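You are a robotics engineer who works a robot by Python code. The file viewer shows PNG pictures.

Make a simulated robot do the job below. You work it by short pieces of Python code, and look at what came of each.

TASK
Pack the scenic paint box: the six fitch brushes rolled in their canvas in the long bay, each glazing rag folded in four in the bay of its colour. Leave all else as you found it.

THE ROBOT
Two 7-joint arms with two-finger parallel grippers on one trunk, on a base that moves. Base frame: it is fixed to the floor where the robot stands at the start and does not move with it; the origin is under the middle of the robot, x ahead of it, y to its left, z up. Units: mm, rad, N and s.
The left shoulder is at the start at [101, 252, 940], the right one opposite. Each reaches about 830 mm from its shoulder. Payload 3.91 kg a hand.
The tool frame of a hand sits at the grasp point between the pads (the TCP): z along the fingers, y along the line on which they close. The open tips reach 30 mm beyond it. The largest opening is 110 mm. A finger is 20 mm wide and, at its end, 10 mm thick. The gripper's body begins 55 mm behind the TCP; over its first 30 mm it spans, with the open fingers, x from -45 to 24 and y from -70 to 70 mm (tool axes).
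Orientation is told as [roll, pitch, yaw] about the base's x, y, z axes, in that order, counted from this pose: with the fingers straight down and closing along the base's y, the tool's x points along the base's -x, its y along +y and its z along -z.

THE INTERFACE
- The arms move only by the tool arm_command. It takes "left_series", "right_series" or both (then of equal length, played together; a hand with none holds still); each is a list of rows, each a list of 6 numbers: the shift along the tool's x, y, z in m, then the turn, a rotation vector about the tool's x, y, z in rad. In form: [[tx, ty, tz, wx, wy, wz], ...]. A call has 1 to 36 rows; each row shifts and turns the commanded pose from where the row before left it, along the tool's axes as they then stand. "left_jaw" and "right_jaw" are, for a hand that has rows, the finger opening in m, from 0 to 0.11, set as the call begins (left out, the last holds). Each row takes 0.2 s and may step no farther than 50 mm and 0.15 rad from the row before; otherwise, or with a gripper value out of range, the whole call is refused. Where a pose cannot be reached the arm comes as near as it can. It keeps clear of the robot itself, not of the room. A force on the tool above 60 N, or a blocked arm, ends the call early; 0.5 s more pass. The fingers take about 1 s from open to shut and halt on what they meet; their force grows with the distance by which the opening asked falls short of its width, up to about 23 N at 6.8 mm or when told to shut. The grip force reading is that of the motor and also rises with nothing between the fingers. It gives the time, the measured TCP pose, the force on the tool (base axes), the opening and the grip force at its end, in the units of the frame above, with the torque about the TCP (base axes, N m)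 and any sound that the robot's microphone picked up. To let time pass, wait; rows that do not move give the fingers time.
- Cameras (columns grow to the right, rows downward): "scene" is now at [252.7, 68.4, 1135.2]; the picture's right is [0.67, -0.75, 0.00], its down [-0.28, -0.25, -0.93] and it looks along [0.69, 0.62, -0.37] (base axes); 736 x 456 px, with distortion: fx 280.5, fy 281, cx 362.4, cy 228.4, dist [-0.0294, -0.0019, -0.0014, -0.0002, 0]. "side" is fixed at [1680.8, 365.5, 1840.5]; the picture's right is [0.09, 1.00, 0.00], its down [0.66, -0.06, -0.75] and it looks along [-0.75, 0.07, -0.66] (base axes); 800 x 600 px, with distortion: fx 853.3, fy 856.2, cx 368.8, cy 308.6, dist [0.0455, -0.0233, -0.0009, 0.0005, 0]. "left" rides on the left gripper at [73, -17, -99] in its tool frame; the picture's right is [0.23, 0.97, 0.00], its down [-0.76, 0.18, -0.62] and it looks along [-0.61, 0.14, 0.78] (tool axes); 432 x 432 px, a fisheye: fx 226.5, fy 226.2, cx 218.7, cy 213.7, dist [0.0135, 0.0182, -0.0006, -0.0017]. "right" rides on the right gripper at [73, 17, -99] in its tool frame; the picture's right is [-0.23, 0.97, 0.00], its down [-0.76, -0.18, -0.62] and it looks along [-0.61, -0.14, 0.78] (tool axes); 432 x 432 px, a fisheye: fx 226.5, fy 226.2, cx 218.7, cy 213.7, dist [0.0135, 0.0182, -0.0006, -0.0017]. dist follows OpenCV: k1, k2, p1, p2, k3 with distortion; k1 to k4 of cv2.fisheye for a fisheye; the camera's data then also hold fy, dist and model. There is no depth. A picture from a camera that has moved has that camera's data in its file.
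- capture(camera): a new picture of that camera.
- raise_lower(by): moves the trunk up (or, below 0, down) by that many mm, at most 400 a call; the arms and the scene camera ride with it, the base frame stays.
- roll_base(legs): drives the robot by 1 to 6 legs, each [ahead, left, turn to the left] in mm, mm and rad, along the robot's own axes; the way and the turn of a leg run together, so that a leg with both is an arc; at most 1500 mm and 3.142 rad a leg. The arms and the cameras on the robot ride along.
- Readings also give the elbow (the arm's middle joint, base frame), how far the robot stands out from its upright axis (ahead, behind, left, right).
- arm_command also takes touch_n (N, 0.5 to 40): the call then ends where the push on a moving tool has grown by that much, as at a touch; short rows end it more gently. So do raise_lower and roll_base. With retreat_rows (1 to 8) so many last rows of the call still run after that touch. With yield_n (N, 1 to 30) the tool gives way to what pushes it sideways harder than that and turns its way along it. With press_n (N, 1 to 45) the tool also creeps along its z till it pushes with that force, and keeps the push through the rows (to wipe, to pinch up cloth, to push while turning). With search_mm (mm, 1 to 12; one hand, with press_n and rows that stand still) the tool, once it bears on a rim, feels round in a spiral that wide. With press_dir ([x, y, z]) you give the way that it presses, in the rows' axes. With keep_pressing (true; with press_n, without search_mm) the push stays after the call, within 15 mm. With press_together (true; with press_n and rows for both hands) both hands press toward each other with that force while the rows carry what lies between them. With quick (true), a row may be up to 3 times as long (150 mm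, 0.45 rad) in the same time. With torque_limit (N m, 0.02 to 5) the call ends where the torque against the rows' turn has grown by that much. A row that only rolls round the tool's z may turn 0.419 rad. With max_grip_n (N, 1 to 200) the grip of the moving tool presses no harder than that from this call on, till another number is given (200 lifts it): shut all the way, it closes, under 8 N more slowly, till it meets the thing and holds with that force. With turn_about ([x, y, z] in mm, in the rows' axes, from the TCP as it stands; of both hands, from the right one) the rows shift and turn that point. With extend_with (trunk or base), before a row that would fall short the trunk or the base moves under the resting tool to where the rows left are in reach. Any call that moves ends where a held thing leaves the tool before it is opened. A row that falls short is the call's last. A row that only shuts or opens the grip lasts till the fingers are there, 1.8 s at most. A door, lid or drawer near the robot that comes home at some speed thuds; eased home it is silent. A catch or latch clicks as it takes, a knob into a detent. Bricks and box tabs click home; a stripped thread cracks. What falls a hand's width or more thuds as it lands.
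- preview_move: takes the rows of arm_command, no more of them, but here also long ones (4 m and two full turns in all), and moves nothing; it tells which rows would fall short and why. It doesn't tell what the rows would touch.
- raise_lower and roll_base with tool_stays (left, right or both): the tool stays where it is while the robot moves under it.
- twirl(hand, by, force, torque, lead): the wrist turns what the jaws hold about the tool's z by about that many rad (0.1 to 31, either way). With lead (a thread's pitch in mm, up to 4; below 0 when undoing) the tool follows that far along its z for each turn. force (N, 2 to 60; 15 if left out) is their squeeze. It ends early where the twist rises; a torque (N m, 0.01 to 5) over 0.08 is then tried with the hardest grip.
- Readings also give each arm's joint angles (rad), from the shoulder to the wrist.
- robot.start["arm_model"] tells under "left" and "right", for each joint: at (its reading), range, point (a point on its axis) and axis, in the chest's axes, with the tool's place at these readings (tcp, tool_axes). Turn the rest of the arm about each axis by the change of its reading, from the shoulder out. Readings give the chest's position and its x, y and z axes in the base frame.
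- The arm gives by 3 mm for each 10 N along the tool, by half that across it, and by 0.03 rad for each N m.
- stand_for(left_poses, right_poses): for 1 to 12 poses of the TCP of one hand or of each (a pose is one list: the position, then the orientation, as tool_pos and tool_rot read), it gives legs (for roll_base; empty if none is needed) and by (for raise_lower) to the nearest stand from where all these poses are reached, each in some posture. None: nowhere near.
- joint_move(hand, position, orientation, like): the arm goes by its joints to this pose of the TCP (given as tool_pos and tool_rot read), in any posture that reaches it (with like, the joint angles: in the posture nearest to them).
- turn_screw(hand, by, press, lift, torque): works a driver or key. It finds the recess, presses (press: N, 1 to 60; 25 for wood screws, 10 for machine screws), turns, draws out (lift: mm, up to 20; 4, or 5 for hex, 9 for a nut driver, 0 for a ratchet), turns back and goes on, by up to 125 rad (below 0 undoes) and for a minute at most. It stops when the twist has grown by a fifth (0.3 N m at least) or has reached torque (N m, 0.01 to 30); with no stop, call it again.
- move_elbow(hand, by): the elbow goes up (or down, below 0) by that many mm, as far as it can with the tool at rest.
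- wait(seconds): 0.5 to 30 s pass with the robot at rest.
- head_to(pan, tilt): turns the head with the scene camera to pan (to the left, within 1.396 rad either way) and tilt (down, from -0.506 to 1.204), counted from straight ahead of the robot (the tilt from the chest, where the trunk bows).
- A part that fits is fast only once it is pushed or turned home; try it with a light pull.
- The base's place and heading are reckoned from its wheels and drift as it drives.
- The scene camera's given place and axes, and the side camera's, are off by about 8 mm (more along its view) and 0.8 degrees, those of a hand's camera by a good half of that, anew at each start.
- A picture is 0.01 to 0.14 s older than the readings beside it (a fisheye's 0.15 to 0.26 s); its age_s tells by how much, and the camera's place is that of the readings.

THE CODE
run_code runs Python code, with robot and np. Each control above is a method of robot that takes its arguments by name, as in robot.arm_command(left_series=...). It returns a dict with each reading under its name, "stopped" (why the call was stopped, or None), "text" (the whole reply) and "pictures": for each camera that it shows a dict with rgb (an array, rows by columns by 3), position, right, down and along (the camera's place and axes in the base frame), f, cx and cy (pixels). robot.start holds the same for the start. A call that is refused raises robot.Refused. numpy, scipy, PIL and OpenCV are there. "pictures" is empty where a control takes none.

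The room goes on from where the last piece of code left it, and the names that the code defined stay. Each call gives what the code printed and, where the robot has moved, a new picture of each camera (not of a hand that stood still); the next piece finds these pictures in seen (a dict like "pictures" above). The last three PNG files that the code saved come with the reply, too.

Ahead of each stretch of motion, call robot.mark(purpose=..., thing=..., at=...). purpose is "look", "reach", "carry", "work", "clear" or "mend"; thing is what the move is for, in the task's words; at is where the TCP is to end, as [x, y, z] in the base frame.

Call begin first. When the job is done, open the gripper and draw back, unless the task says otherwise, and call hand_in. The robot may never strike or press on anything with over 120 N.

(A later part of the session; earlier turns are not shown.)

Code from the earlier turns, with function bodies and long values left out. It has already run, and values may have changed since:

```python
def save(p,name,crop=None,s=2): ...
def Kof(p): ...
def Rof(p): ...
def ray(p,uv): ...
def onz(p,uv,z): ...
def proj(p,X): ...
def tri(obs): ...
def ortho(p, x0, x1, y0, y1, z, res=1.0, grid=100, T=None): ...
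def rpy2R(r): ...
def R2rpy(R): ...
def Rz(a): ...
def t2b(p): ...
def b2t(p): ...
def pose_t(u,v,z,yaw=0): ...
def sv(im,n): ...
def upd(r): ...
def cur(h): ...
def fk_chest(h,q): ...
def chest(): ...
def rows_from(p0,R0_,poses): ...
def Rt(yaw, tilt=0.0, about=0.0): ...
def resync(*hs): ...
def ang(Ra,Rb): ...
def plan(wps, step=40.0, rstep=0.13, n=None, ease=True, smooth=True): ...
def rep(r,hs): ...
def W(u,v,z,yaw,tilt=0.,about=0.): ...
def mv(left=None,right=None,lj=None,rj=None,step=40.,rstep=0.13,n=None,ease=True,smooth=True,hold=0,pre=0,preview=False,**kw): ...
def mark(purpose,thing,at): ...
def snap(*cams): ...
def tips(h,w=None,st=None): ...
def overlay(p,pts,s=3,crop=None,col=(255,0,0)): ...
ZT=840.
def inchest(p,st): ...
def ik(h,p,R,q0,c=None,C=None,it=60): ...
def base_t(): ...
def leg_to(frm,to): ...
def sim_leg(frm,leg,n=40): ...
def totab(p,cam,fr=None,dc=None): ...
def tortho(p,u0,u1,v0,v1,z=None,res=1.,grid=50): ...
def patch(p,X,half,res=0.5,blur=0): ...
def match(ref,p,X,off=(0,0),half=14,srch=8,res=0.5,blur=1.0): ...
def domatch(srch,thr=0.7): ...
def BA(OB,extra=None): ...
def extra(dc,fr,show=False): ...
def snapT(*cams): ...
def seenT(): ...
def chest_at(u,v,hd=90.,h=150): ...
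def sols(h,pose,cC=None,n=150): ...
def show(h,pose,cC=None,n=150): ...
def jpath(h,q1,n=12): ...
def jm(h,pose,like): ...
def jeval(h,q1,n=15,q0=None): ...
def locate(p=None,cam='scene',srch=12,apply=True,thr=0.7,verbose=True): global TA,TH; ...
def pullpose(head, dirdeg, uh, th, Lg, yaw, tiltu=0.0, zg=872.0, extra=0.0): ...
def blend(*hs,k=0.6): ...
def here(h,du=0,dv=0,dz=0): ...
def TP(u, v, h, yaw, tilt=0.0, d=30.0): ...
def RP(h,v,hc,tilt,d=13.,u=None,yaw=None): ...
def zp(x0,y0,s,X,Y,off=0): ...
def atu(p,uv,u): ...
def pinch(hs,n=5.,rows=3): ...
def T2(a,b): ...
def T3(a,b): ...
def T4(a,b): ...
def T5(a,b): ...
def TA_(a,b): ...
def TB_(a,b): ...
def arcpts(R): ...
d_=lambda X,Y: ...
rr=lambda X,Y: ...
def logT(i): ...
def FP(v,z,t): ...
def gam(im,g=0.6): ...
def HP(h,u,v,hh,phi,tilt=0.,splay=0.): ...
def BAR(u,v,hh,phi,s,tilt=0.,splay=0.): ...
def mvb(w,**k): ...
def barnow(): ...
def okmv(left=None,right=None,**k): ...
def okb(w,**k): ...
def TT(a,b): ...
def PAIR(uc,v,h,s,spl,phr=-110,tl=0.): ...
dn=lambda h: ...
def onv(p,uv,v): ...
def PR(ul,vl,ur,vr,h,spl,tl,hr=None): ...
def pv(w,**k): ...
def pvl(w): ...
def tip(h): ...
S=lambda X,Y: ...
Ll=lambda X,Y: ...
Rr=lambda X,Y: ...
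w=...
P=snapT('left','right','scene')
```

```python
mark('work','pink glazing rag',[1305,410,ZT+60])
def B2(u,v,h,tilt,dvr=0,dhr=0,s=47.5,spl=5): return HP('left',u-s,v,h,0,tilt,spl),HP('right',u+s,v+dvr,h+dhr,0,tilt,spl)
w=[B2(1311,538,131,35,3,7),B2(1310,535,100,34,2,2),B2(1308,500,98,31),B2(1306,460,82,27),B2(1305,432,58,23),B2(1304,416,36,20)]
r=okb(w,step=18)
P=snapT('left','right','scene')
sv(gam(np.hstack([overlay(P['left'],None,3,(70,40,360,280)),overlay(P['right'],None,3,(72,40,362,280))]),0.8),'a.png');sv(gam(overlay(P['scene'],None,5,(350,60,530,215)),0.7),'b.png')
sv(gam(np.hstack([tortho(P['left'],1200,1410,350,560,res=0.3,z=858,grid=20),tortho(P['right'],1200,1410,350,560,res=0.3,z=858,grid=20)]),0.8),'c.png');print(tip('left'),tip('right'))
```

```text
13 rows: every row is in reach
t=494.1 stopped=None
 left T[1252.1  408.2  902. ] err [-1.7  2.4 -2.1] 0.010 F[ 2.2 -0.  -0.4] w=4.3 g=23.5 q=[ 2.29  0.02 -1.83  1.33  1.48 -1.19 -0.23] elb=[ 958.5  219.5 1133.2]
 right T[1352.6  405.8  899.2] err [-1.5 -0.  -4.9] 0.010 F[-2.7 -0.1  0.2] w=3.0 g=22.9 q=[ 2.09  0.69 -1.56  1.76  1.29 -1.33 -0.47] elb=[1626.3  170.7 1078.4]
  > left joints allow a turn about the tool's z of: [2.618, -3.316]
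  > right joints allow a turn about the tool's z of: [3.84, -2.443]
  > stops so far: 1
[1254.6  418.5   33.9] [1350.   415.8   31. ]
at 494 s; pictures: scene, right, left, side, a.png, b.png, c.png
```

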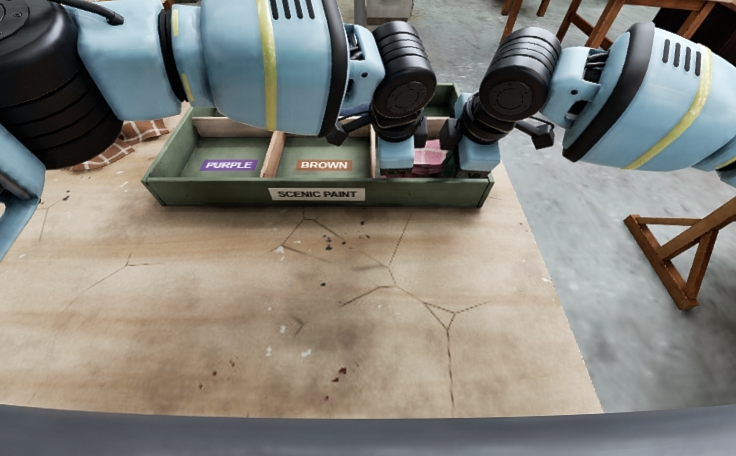

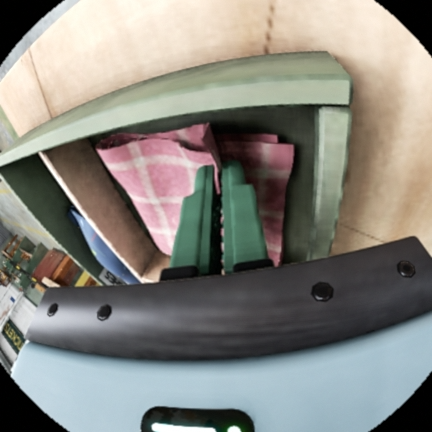

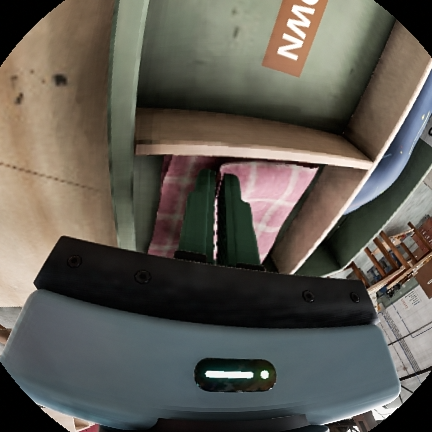

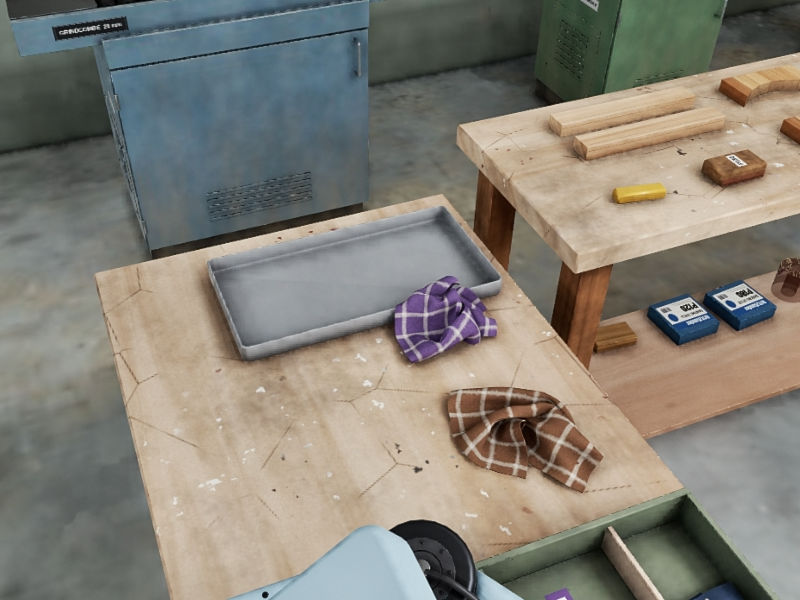

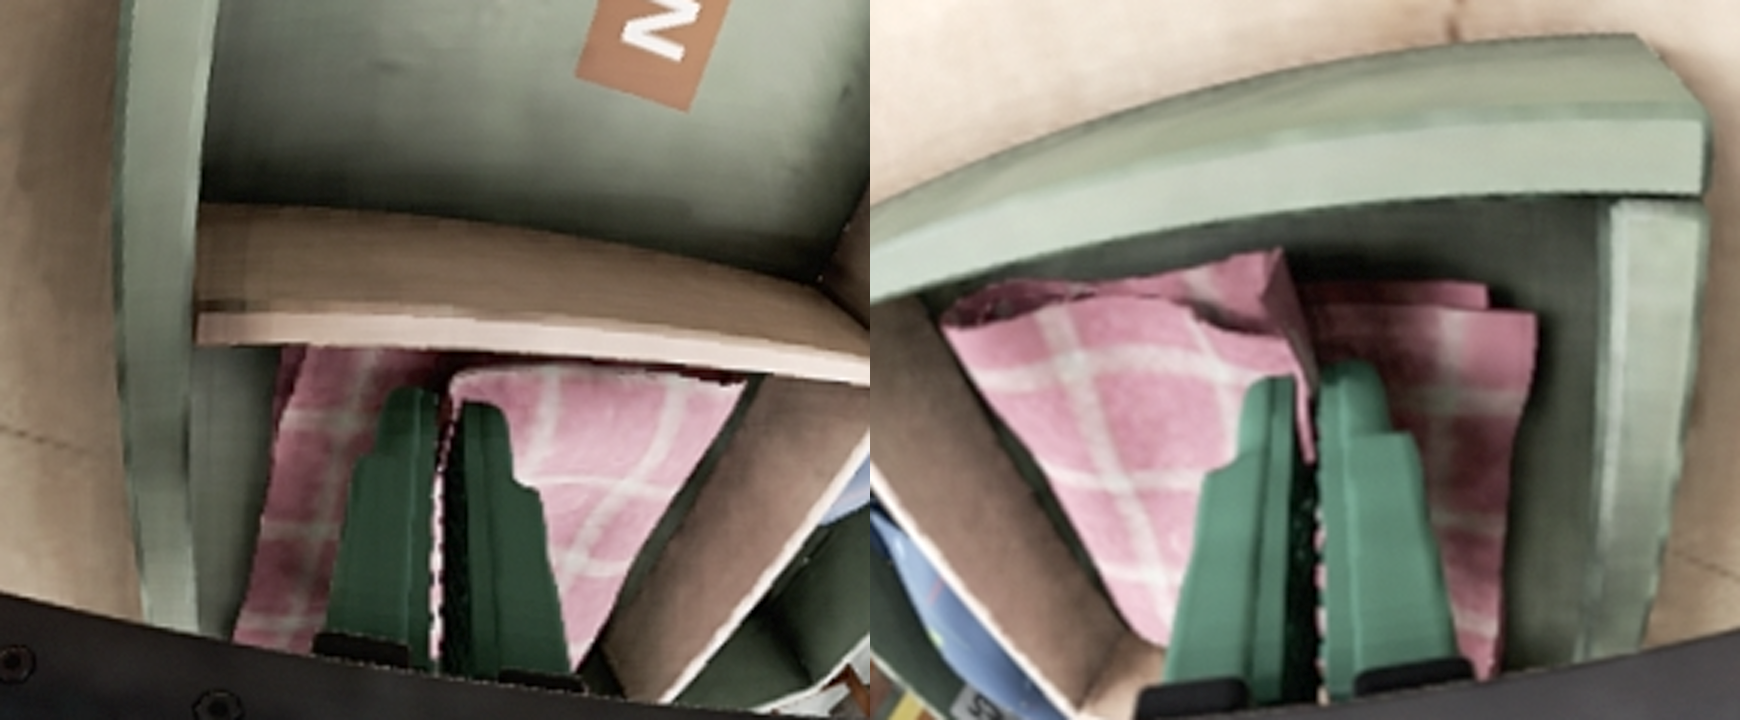

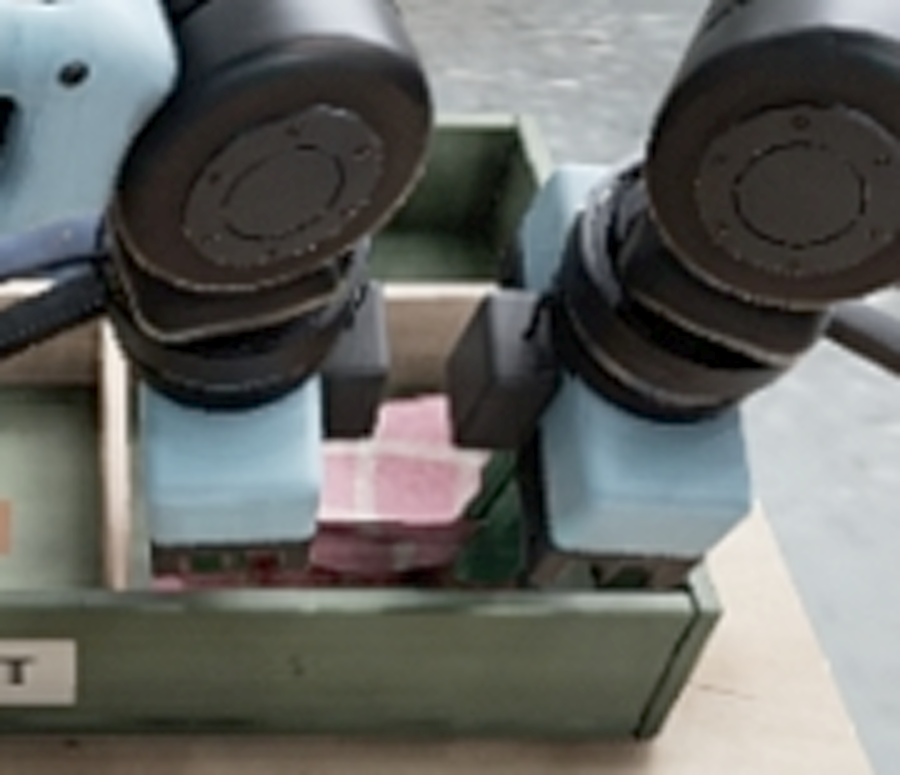

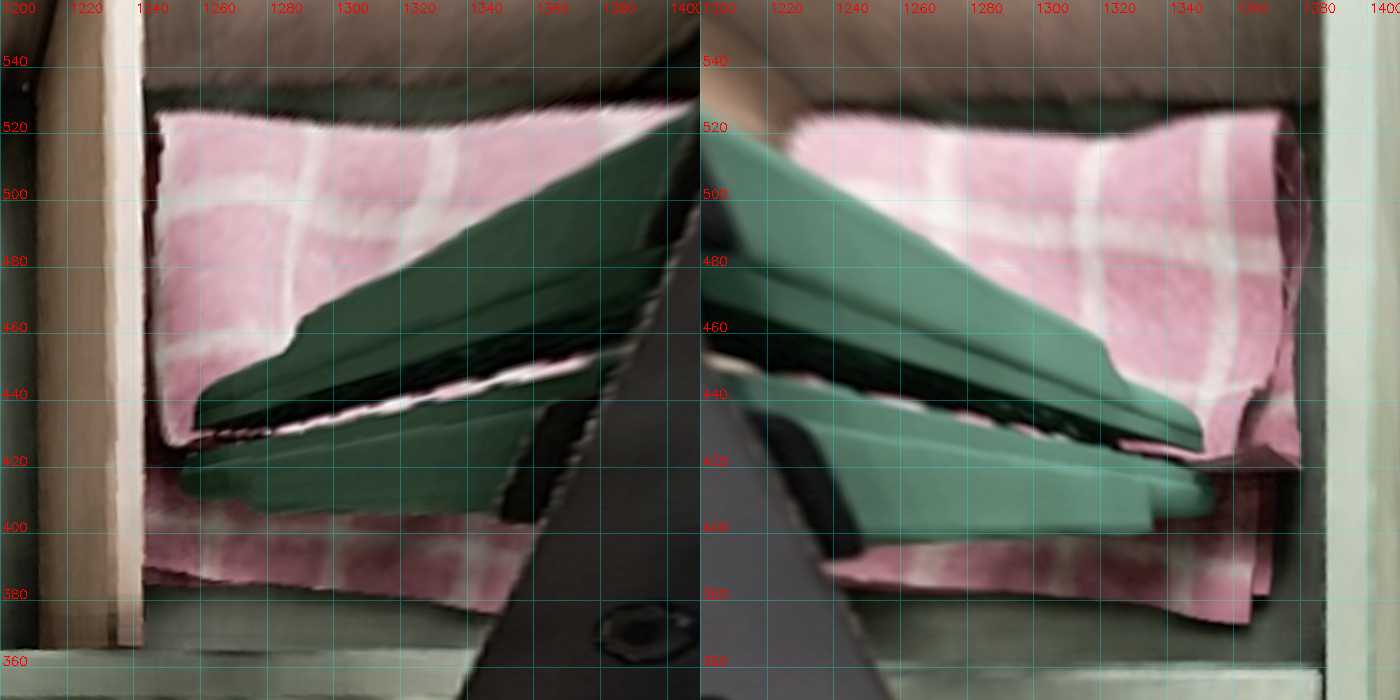

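```python
mark('work','pink glazing rag',[1302,410,ZT+60])
r=mvb([B2(1302,409,34,19,1,2)],n=1)
mark('clear','pink glazing rag',[1302,370,ZT+160])
w=[B2(1302,405,46,18,1,2),B2(1302,392,90,16,0,0,49),B2(1300,375,135,14,0,0,62,12)]
r=okb(w,step=22,lj=32,rj=32,pre=2)
P=snapT('left','right','scene')
sv(gam(np.hstack([overlay(P['left'],None,3,(70,40,360,280)),overlay(P['right'],None,3,(72,40,362,280))]),0.8),'a.png');sv(gam(overlay(P['scene'],None,5,(350,60,530,215)),0.7),'b.png')
sv(gam(np.hstack([tortho(P['left'],1200,1410,350,560,res=0.3,z=862,grid=20),tortho(P['right'],1200,1410,350,560,res=0.3,z=862,grid=20)]),0.8),'c.png')
```

```text
t=494.8 stopped=None
 left T[1249.4  401.4  899.1] err [-2.5  2.1 -3.2] 0.007 F[ 0.9  0.3 -0.4] w=4.3 g=23.2 q=[ 2.29  0.03 -1.85  1.35  1.5  -1.18 -0.22] elb=[ 952.7  217.6 1138. ]
 right T[1353.1  398.6  899.8] err [ 1.  -1.7 -4.5] 0.007 F[-2.  -0.1 -0.6] w=3.0 g=22.9 q=[ 2.08  0.69 -1.56  1.77  1.3  -1.34 -0.46] elb=[1628.1  171.4 1083.7]
  > left joints allow a turn about the tool's z of: [2.793, -3.142]
  > right joints allow a turn about the tool's z of: [3.84, -2.443]
  > stops so far: 1
6 rows: every row is in reach
t=497.3 stopped=None
 left T[1229.3  369.9 1001.1] err [-2.5  2.  -2.4] 0.006 F[-0.7  0.3  0.1] w=32.0 g=0.0 q=[ 2.41  0.18 -1.69  1.49  1.7  -1.27 -0.28] elb=[ 906.2  207.3 1182.7]
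 right T[1367.6  368.2 1001.6] err [-0.7  0.3 -1.9] 0.010 F[-0.3 -0.   0.4] w=32.6 g=0.1 q=[ 2.2   0.79 -1.42  1.81  1.59 -1.47 -0.54] elb=[1657.   146.6 1115.6]
  > left joints allow a turn about the tool's z of: [2.618, -3.316]
  > right joints allow a turn about the tool's z of: [3.491, -2.443]
  > stops so far: 1
at 497 s; pictures: scene, right, left, side, a.png, b.png, c.png
```

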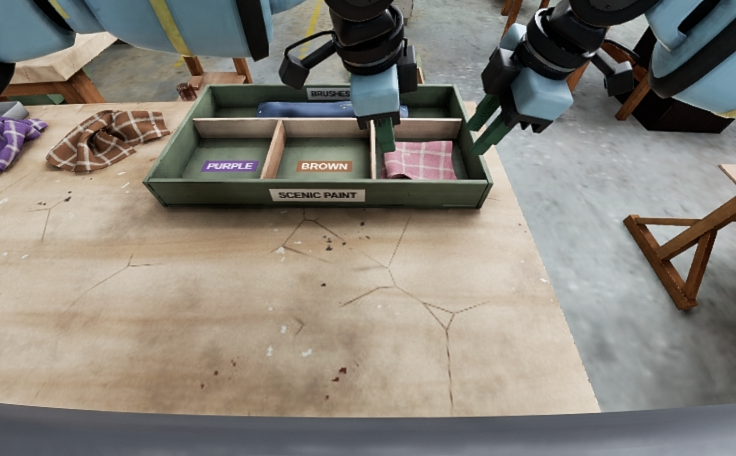

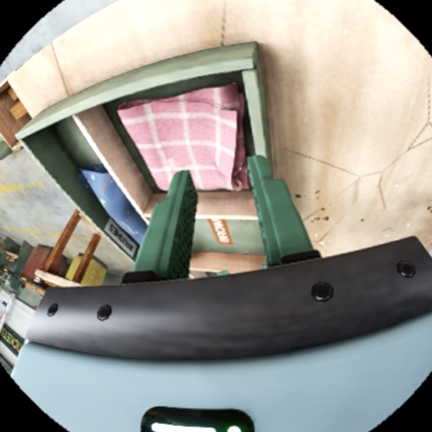

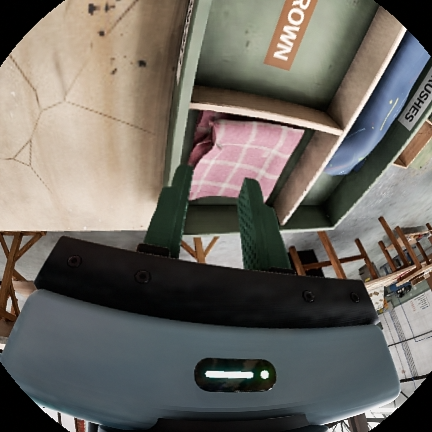

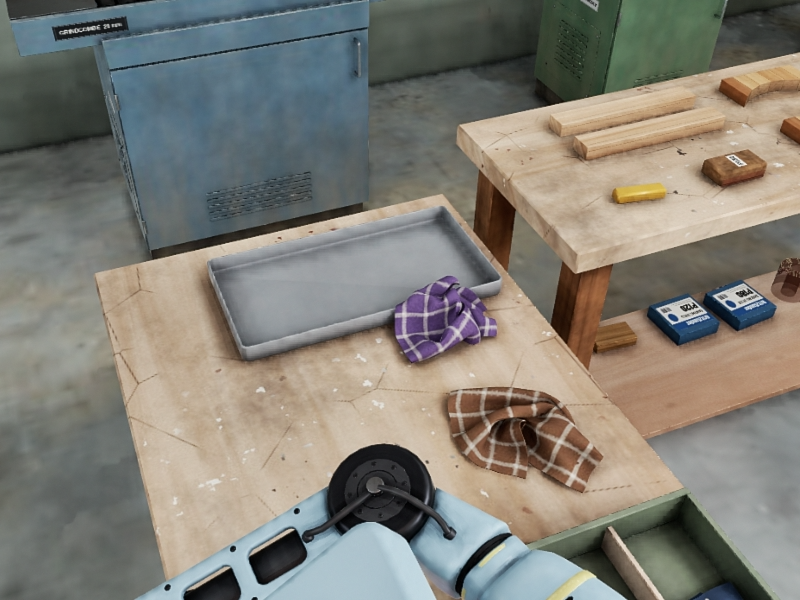

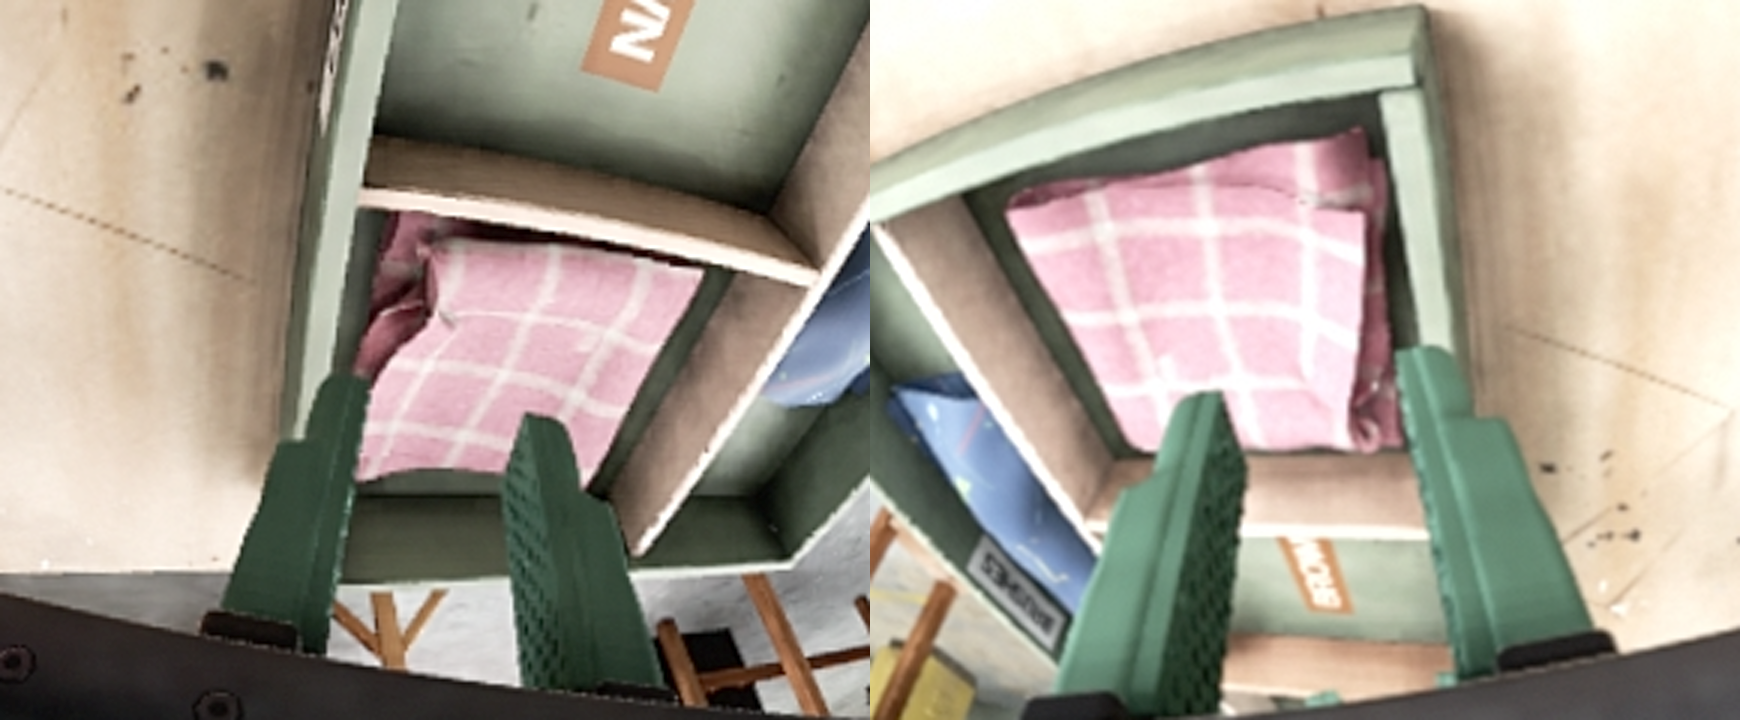

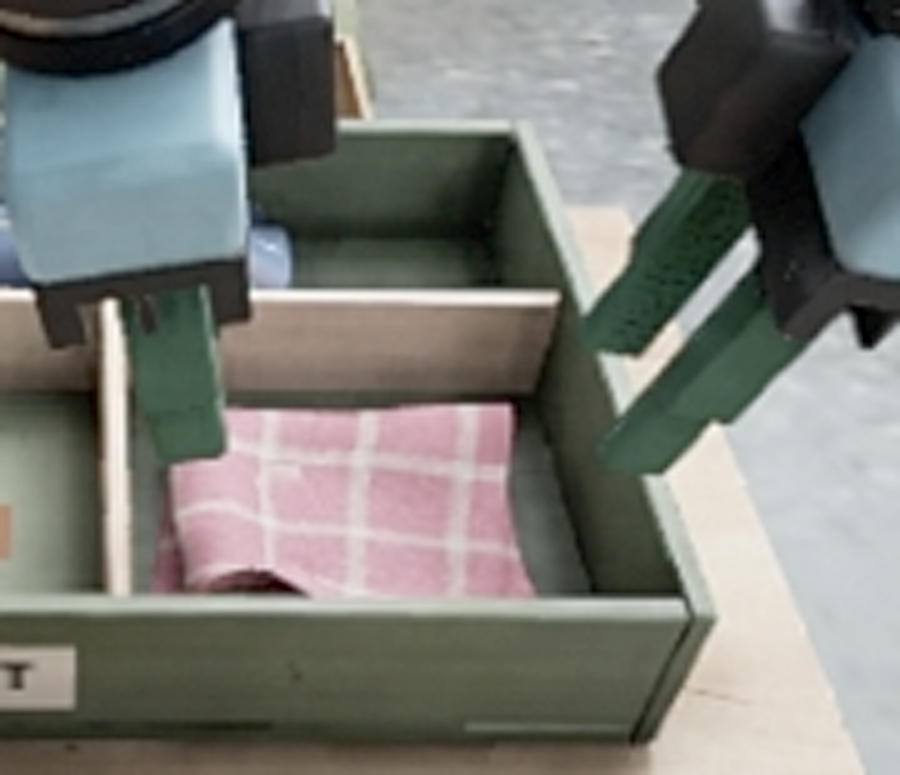

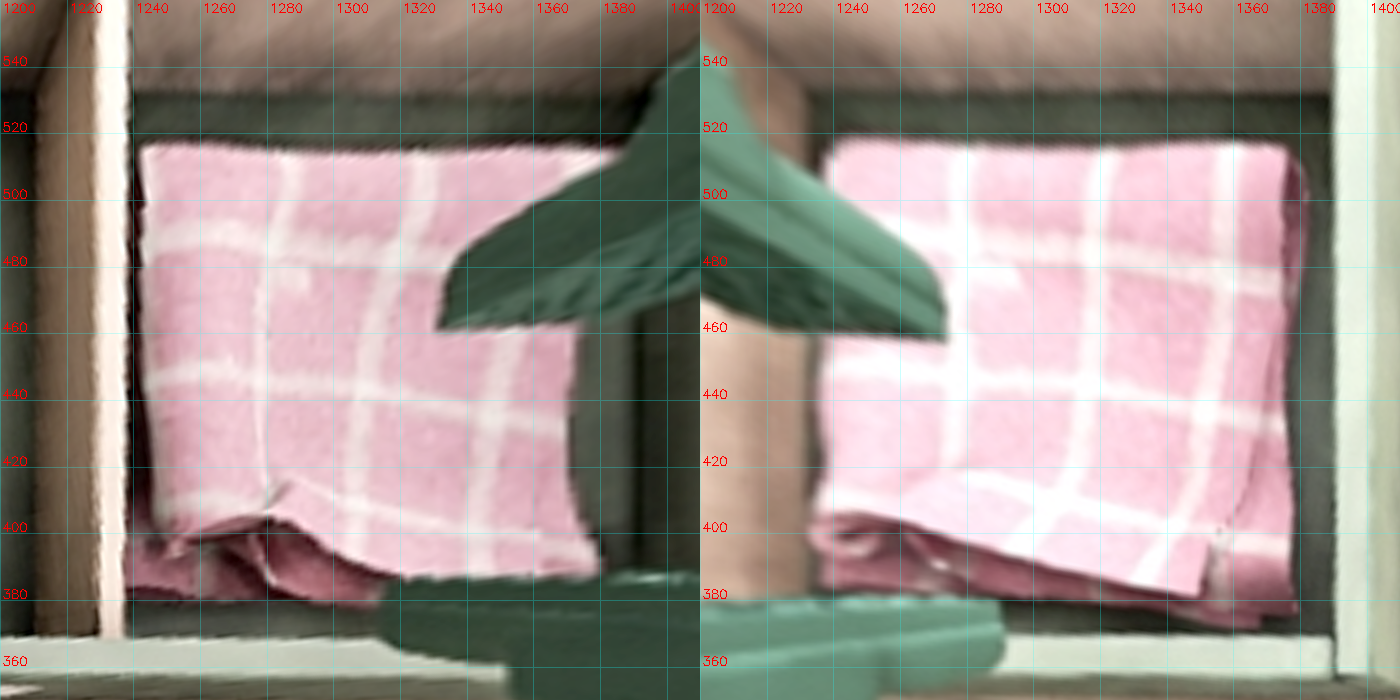

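```python
P=snapT('side','scene')
sv(gam(overlay(P['side'],None,7,(435,370,615,505)),0.7),'a.png');sv(gam(overlay(P['scene'],None,9,(35,95,180,185)),0.7),'b.png');sv(gam(tortho(P['side'],480,800,400,700,res=0.33,z=ZT+5),0.7),'c.png')
print(P['side']['position'])
```

```text
[1332.5   20.7 1840. ]
at 497 s; pictures: a.png, b.png, c.png
```

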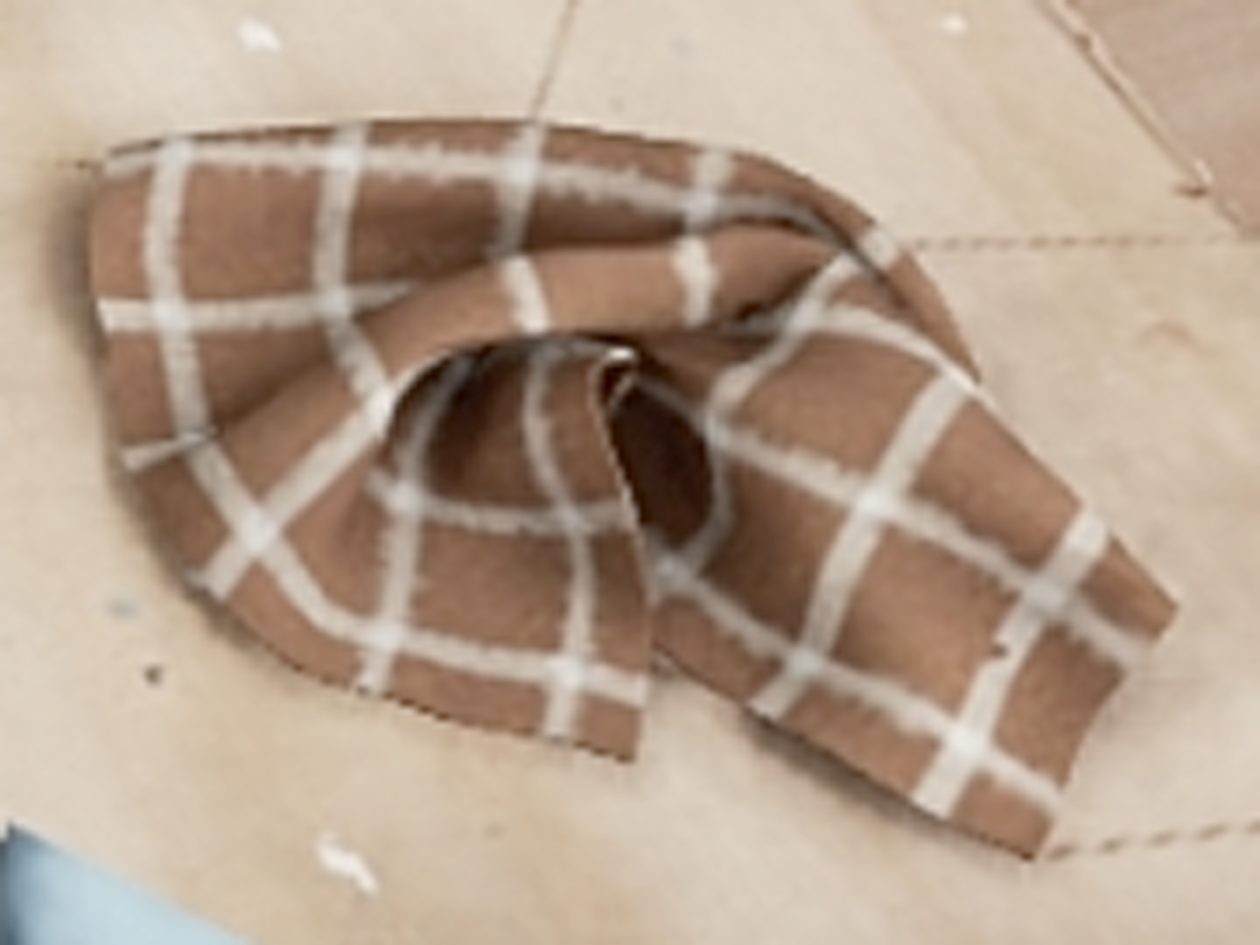

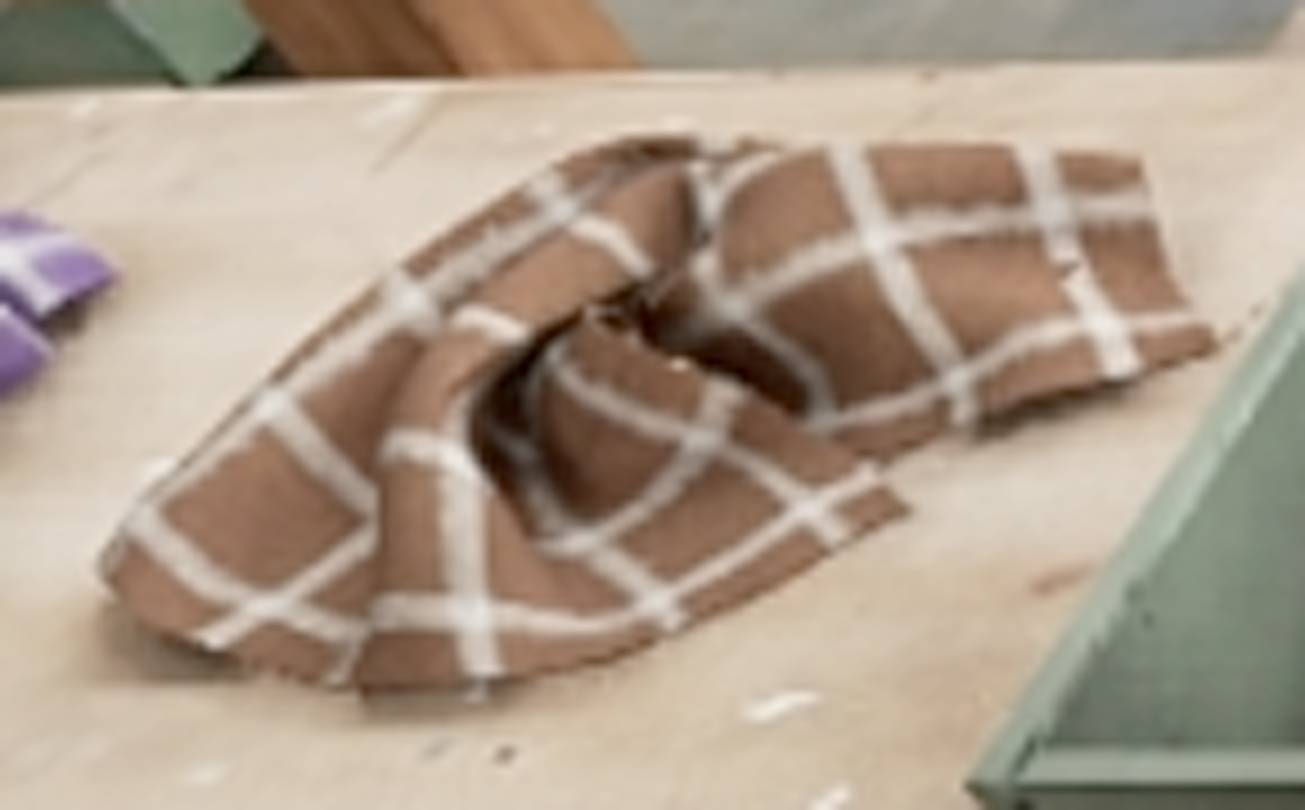

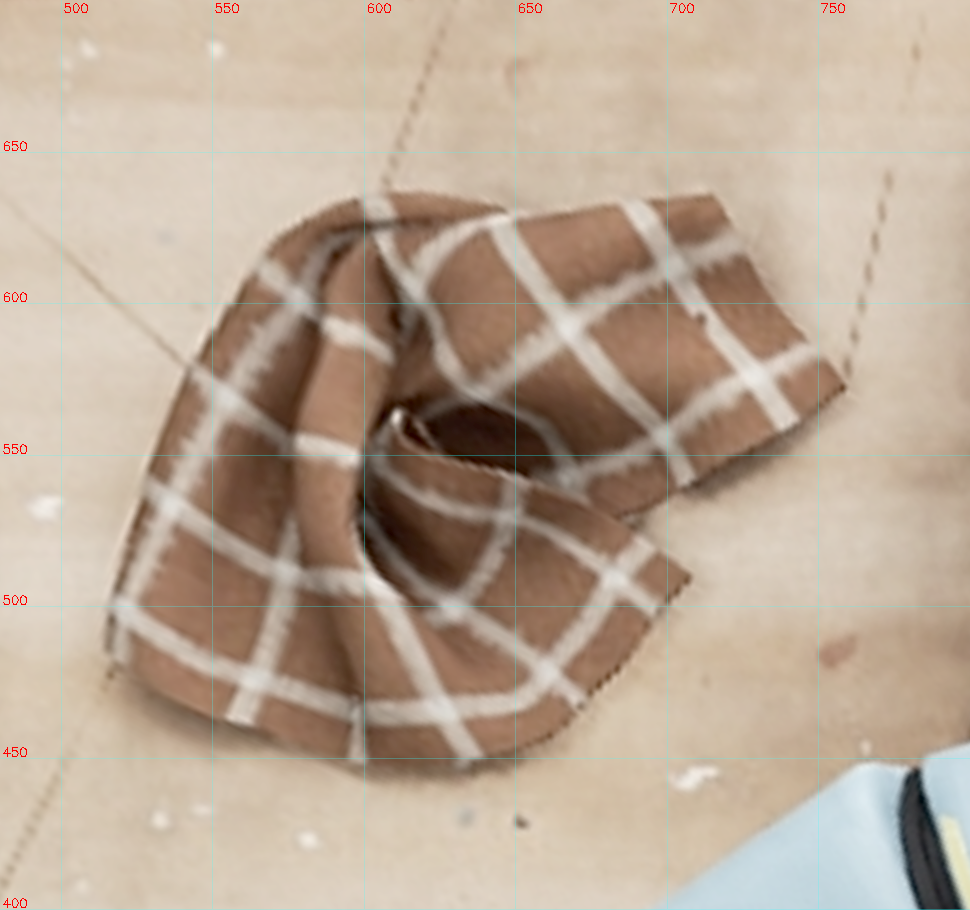

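```python
mark('reach','brown glazing rag',[730,450,ZT+160])
r=upd(robot.roll_base(legs=[leg_to(base_t(),[690,-108,np.pi/2])]));resync();print(r['stopped'],base_t()*[1,1,57.3]);locate()
P=snapT('scene','left','right','side')
sv(gam(tortho(P['scene'],400,900,150,700,res=0.6,z=ZT),0.8),'a.png');sv(gam(tortho(P['left'],400,900,150,700,res=0.6,z=ZT),0.8),'b.png');sv(gam(tortho(P['side'],400,900,150,700,res=0.6,z=ZT),0.8),'c.png')
print(tip('left'),tip('right'))
```

```text
None [ 699.7 -109.    89.4]
locate scene n 18 of 18 shift [ 5.7 -0.7] at [870.9 351.5] turn 0.08 rms 0.38
 base [ 693.3 -108.    89.3]
[749.4 452.3 134.1] [874.1 447.5 131.2]
at 502 s; pictures: scene, right, left, side, a.png, b.png, c.png
```

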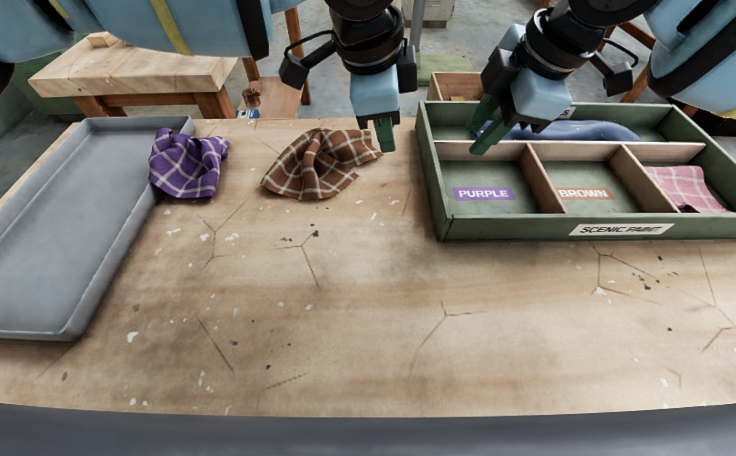

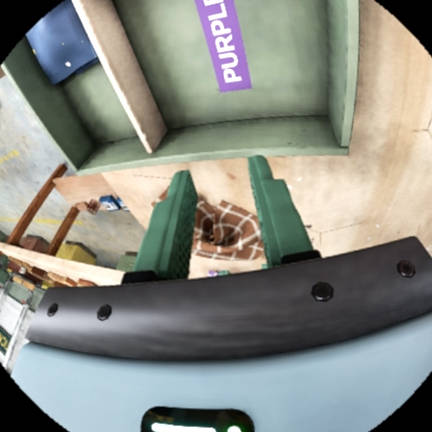

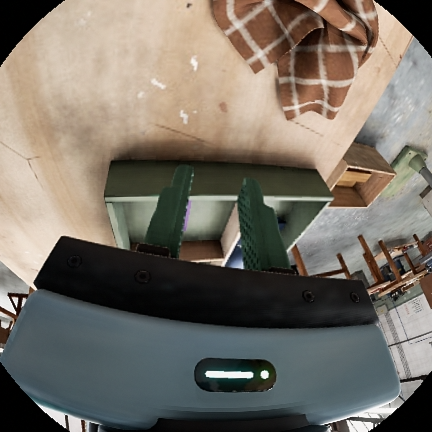

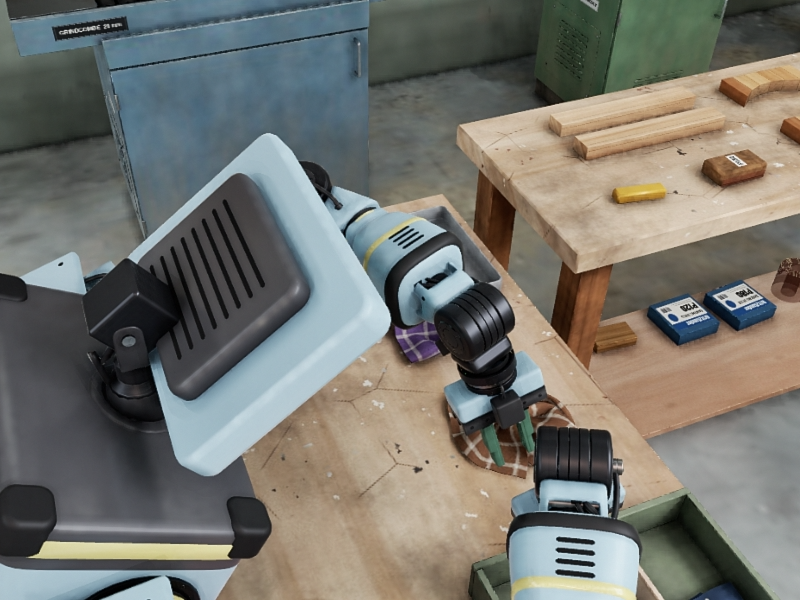

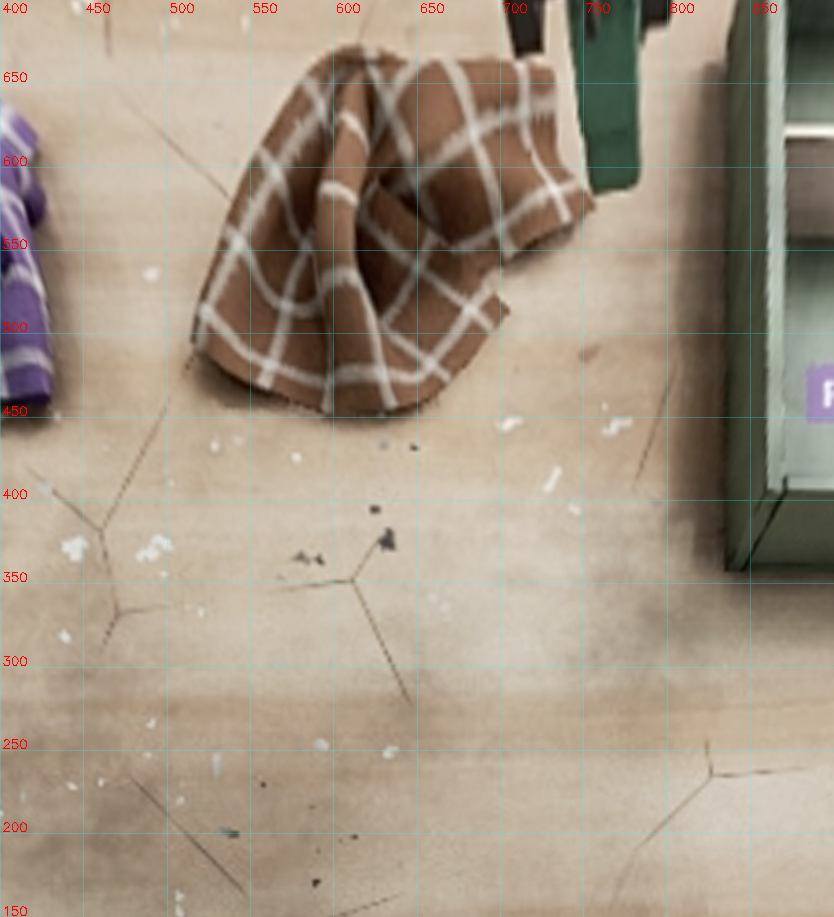

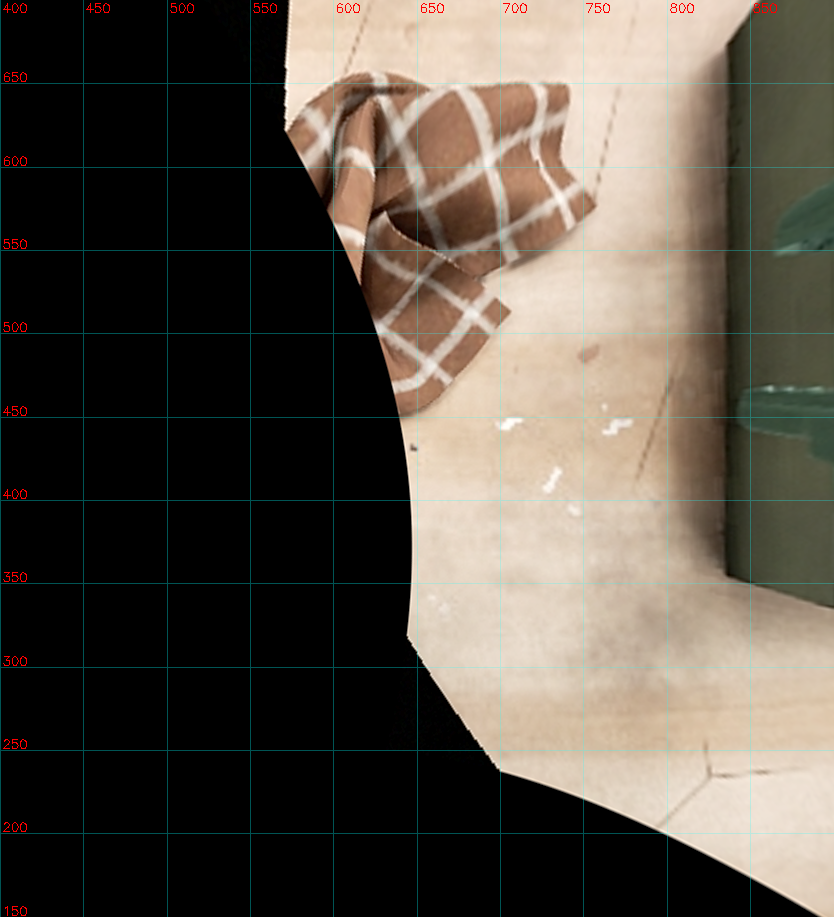

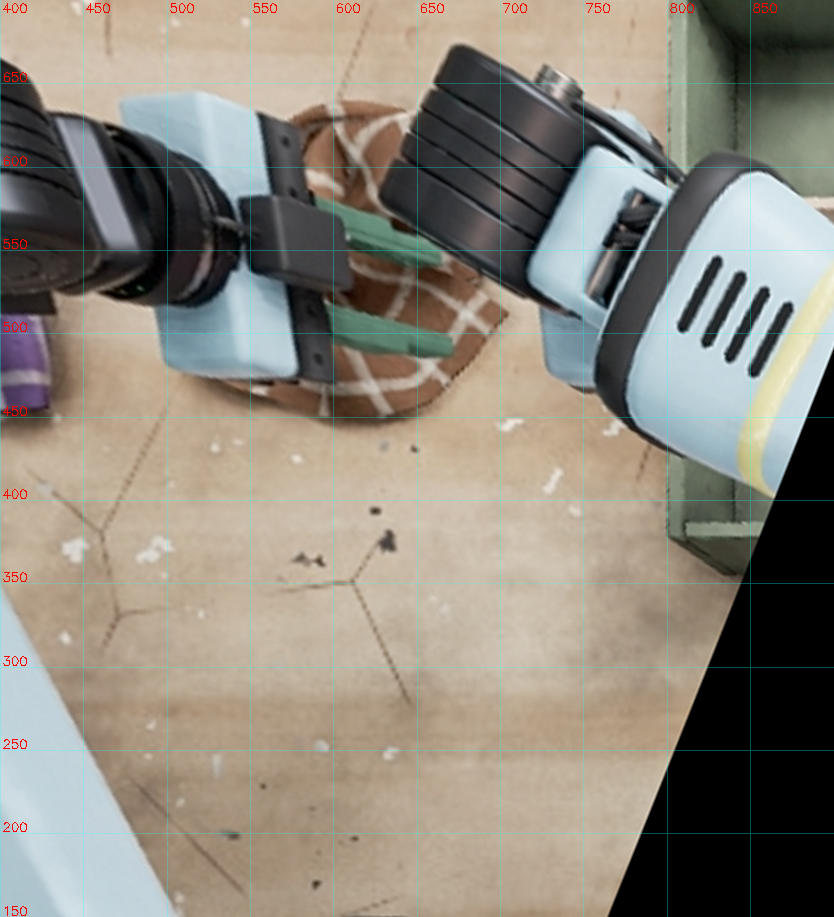

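```python
def CG(h,K,phi,w=32,ins=13,gap=2):
    # centre of a corner grip: corner K, top edge along phi
    e=np.array([np.cos(np.radians(phi)),np.sin(np.radians(phi))]);f=np.array([-e[1],e[0]])
    return np.array(K,float)+(ins if h=='left' else -ins)*e+(w/2-gap)*f
g1=CG('left',(705,512),143);g2=CG('right',(757,575),35);print(g1,g2)
w=[(HP('left',700,480,100,70,6,4),HP('right',865,520,125,10,12,14)),(HP('left',*g1,50,143,6,0),HP('right',860,545,120,15,14,14)),(HP('left',*g1,4,143,6,0),HP('right',860,545,120,15,14,14)),
   (HP('left',640,470,70,100,0,10),HP('right',790,560,100,30,12,5)),(HP('left',615,460,90,70,0,20),HP('right',*g2,50,35,8,0)),(HP('left',615,460,90,70,0,20),HP('right',*g2,4,35,8,0))]
print(pvl(w))
```

```text
[686.2 508.6] [738.3 579. ]
every row is in reach
at 502 s; pictures: scene, side
```

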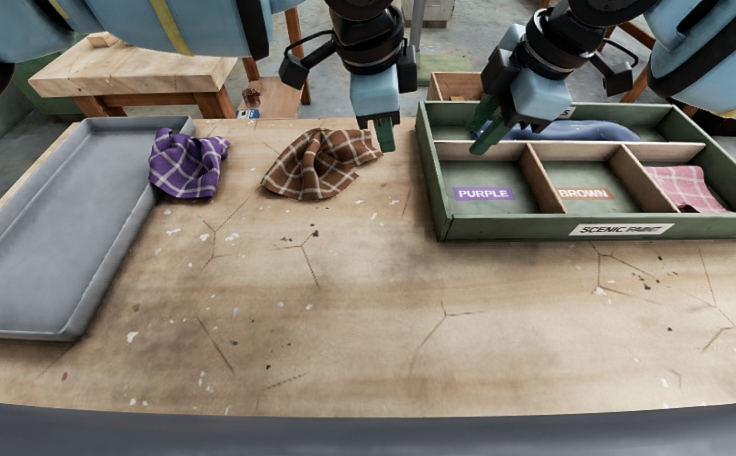

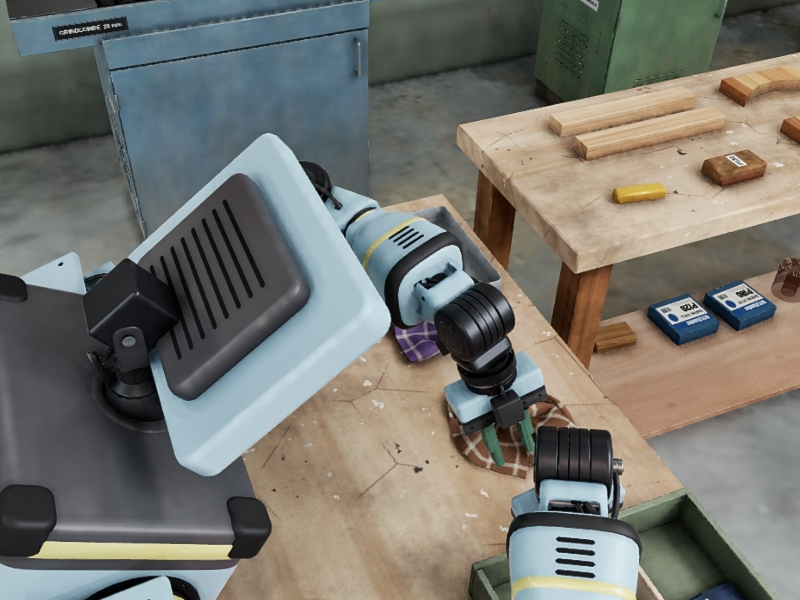

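```python
mark('reach','brown glazing rag',[*g1,ZT+40])
w=[(HP('left',705,478,100,70,6,4),HP('right',868,510,125,10,12,14)),(HP('left',*g1,48,140,6,0),HP('right',860,540,120,15,14,14)),(HP('left',*g1,9,143,6,0),HP('right',860,545,120,15,14,14))]
r=okb(w,rstep=0.145)
P=snapT('left','right','scene')
sv(gam(np.hstack([overlay(P['left'],None,4,(110,90,330,270)),overlay(P['right'],None,2)[:720]]),0.8),'a.png');print(tip('left'))
```

```text
20 rows: every row is in reach
t=506.7 stopped=None
 left T[685.4 510.2 878.3] err [-2.7 -0.9 -0.5] 0.008 F[ 0.1 -0.1 -0.2] w=32.0 g=0.1 q=[ 2.22 -0.07 -1.94  0.8   1.94 -1.49  1.74] elb=[ 495.3  300.6 1115.1]
 right T[869.  540.8 990.6] err [0.1 0.7 2.4] 0.002 F[0.1 0.6 0.5] w=32.6 g=0.0 q=[ 2.15  0.55 -1.39  1.27  1.67 -1.45 -1.15] elb=[1099.   262.5 1109.5]
  > left joints allow a turn about the tool's z of: [4.712, -1.222]
  > right joints allow a turn about the tool's z of: [4.189, -1.745]
  > stops so far: 1
[683.5 507.5   8.5]
at 507 s; pictures: scene, right, left, side, a.png
```

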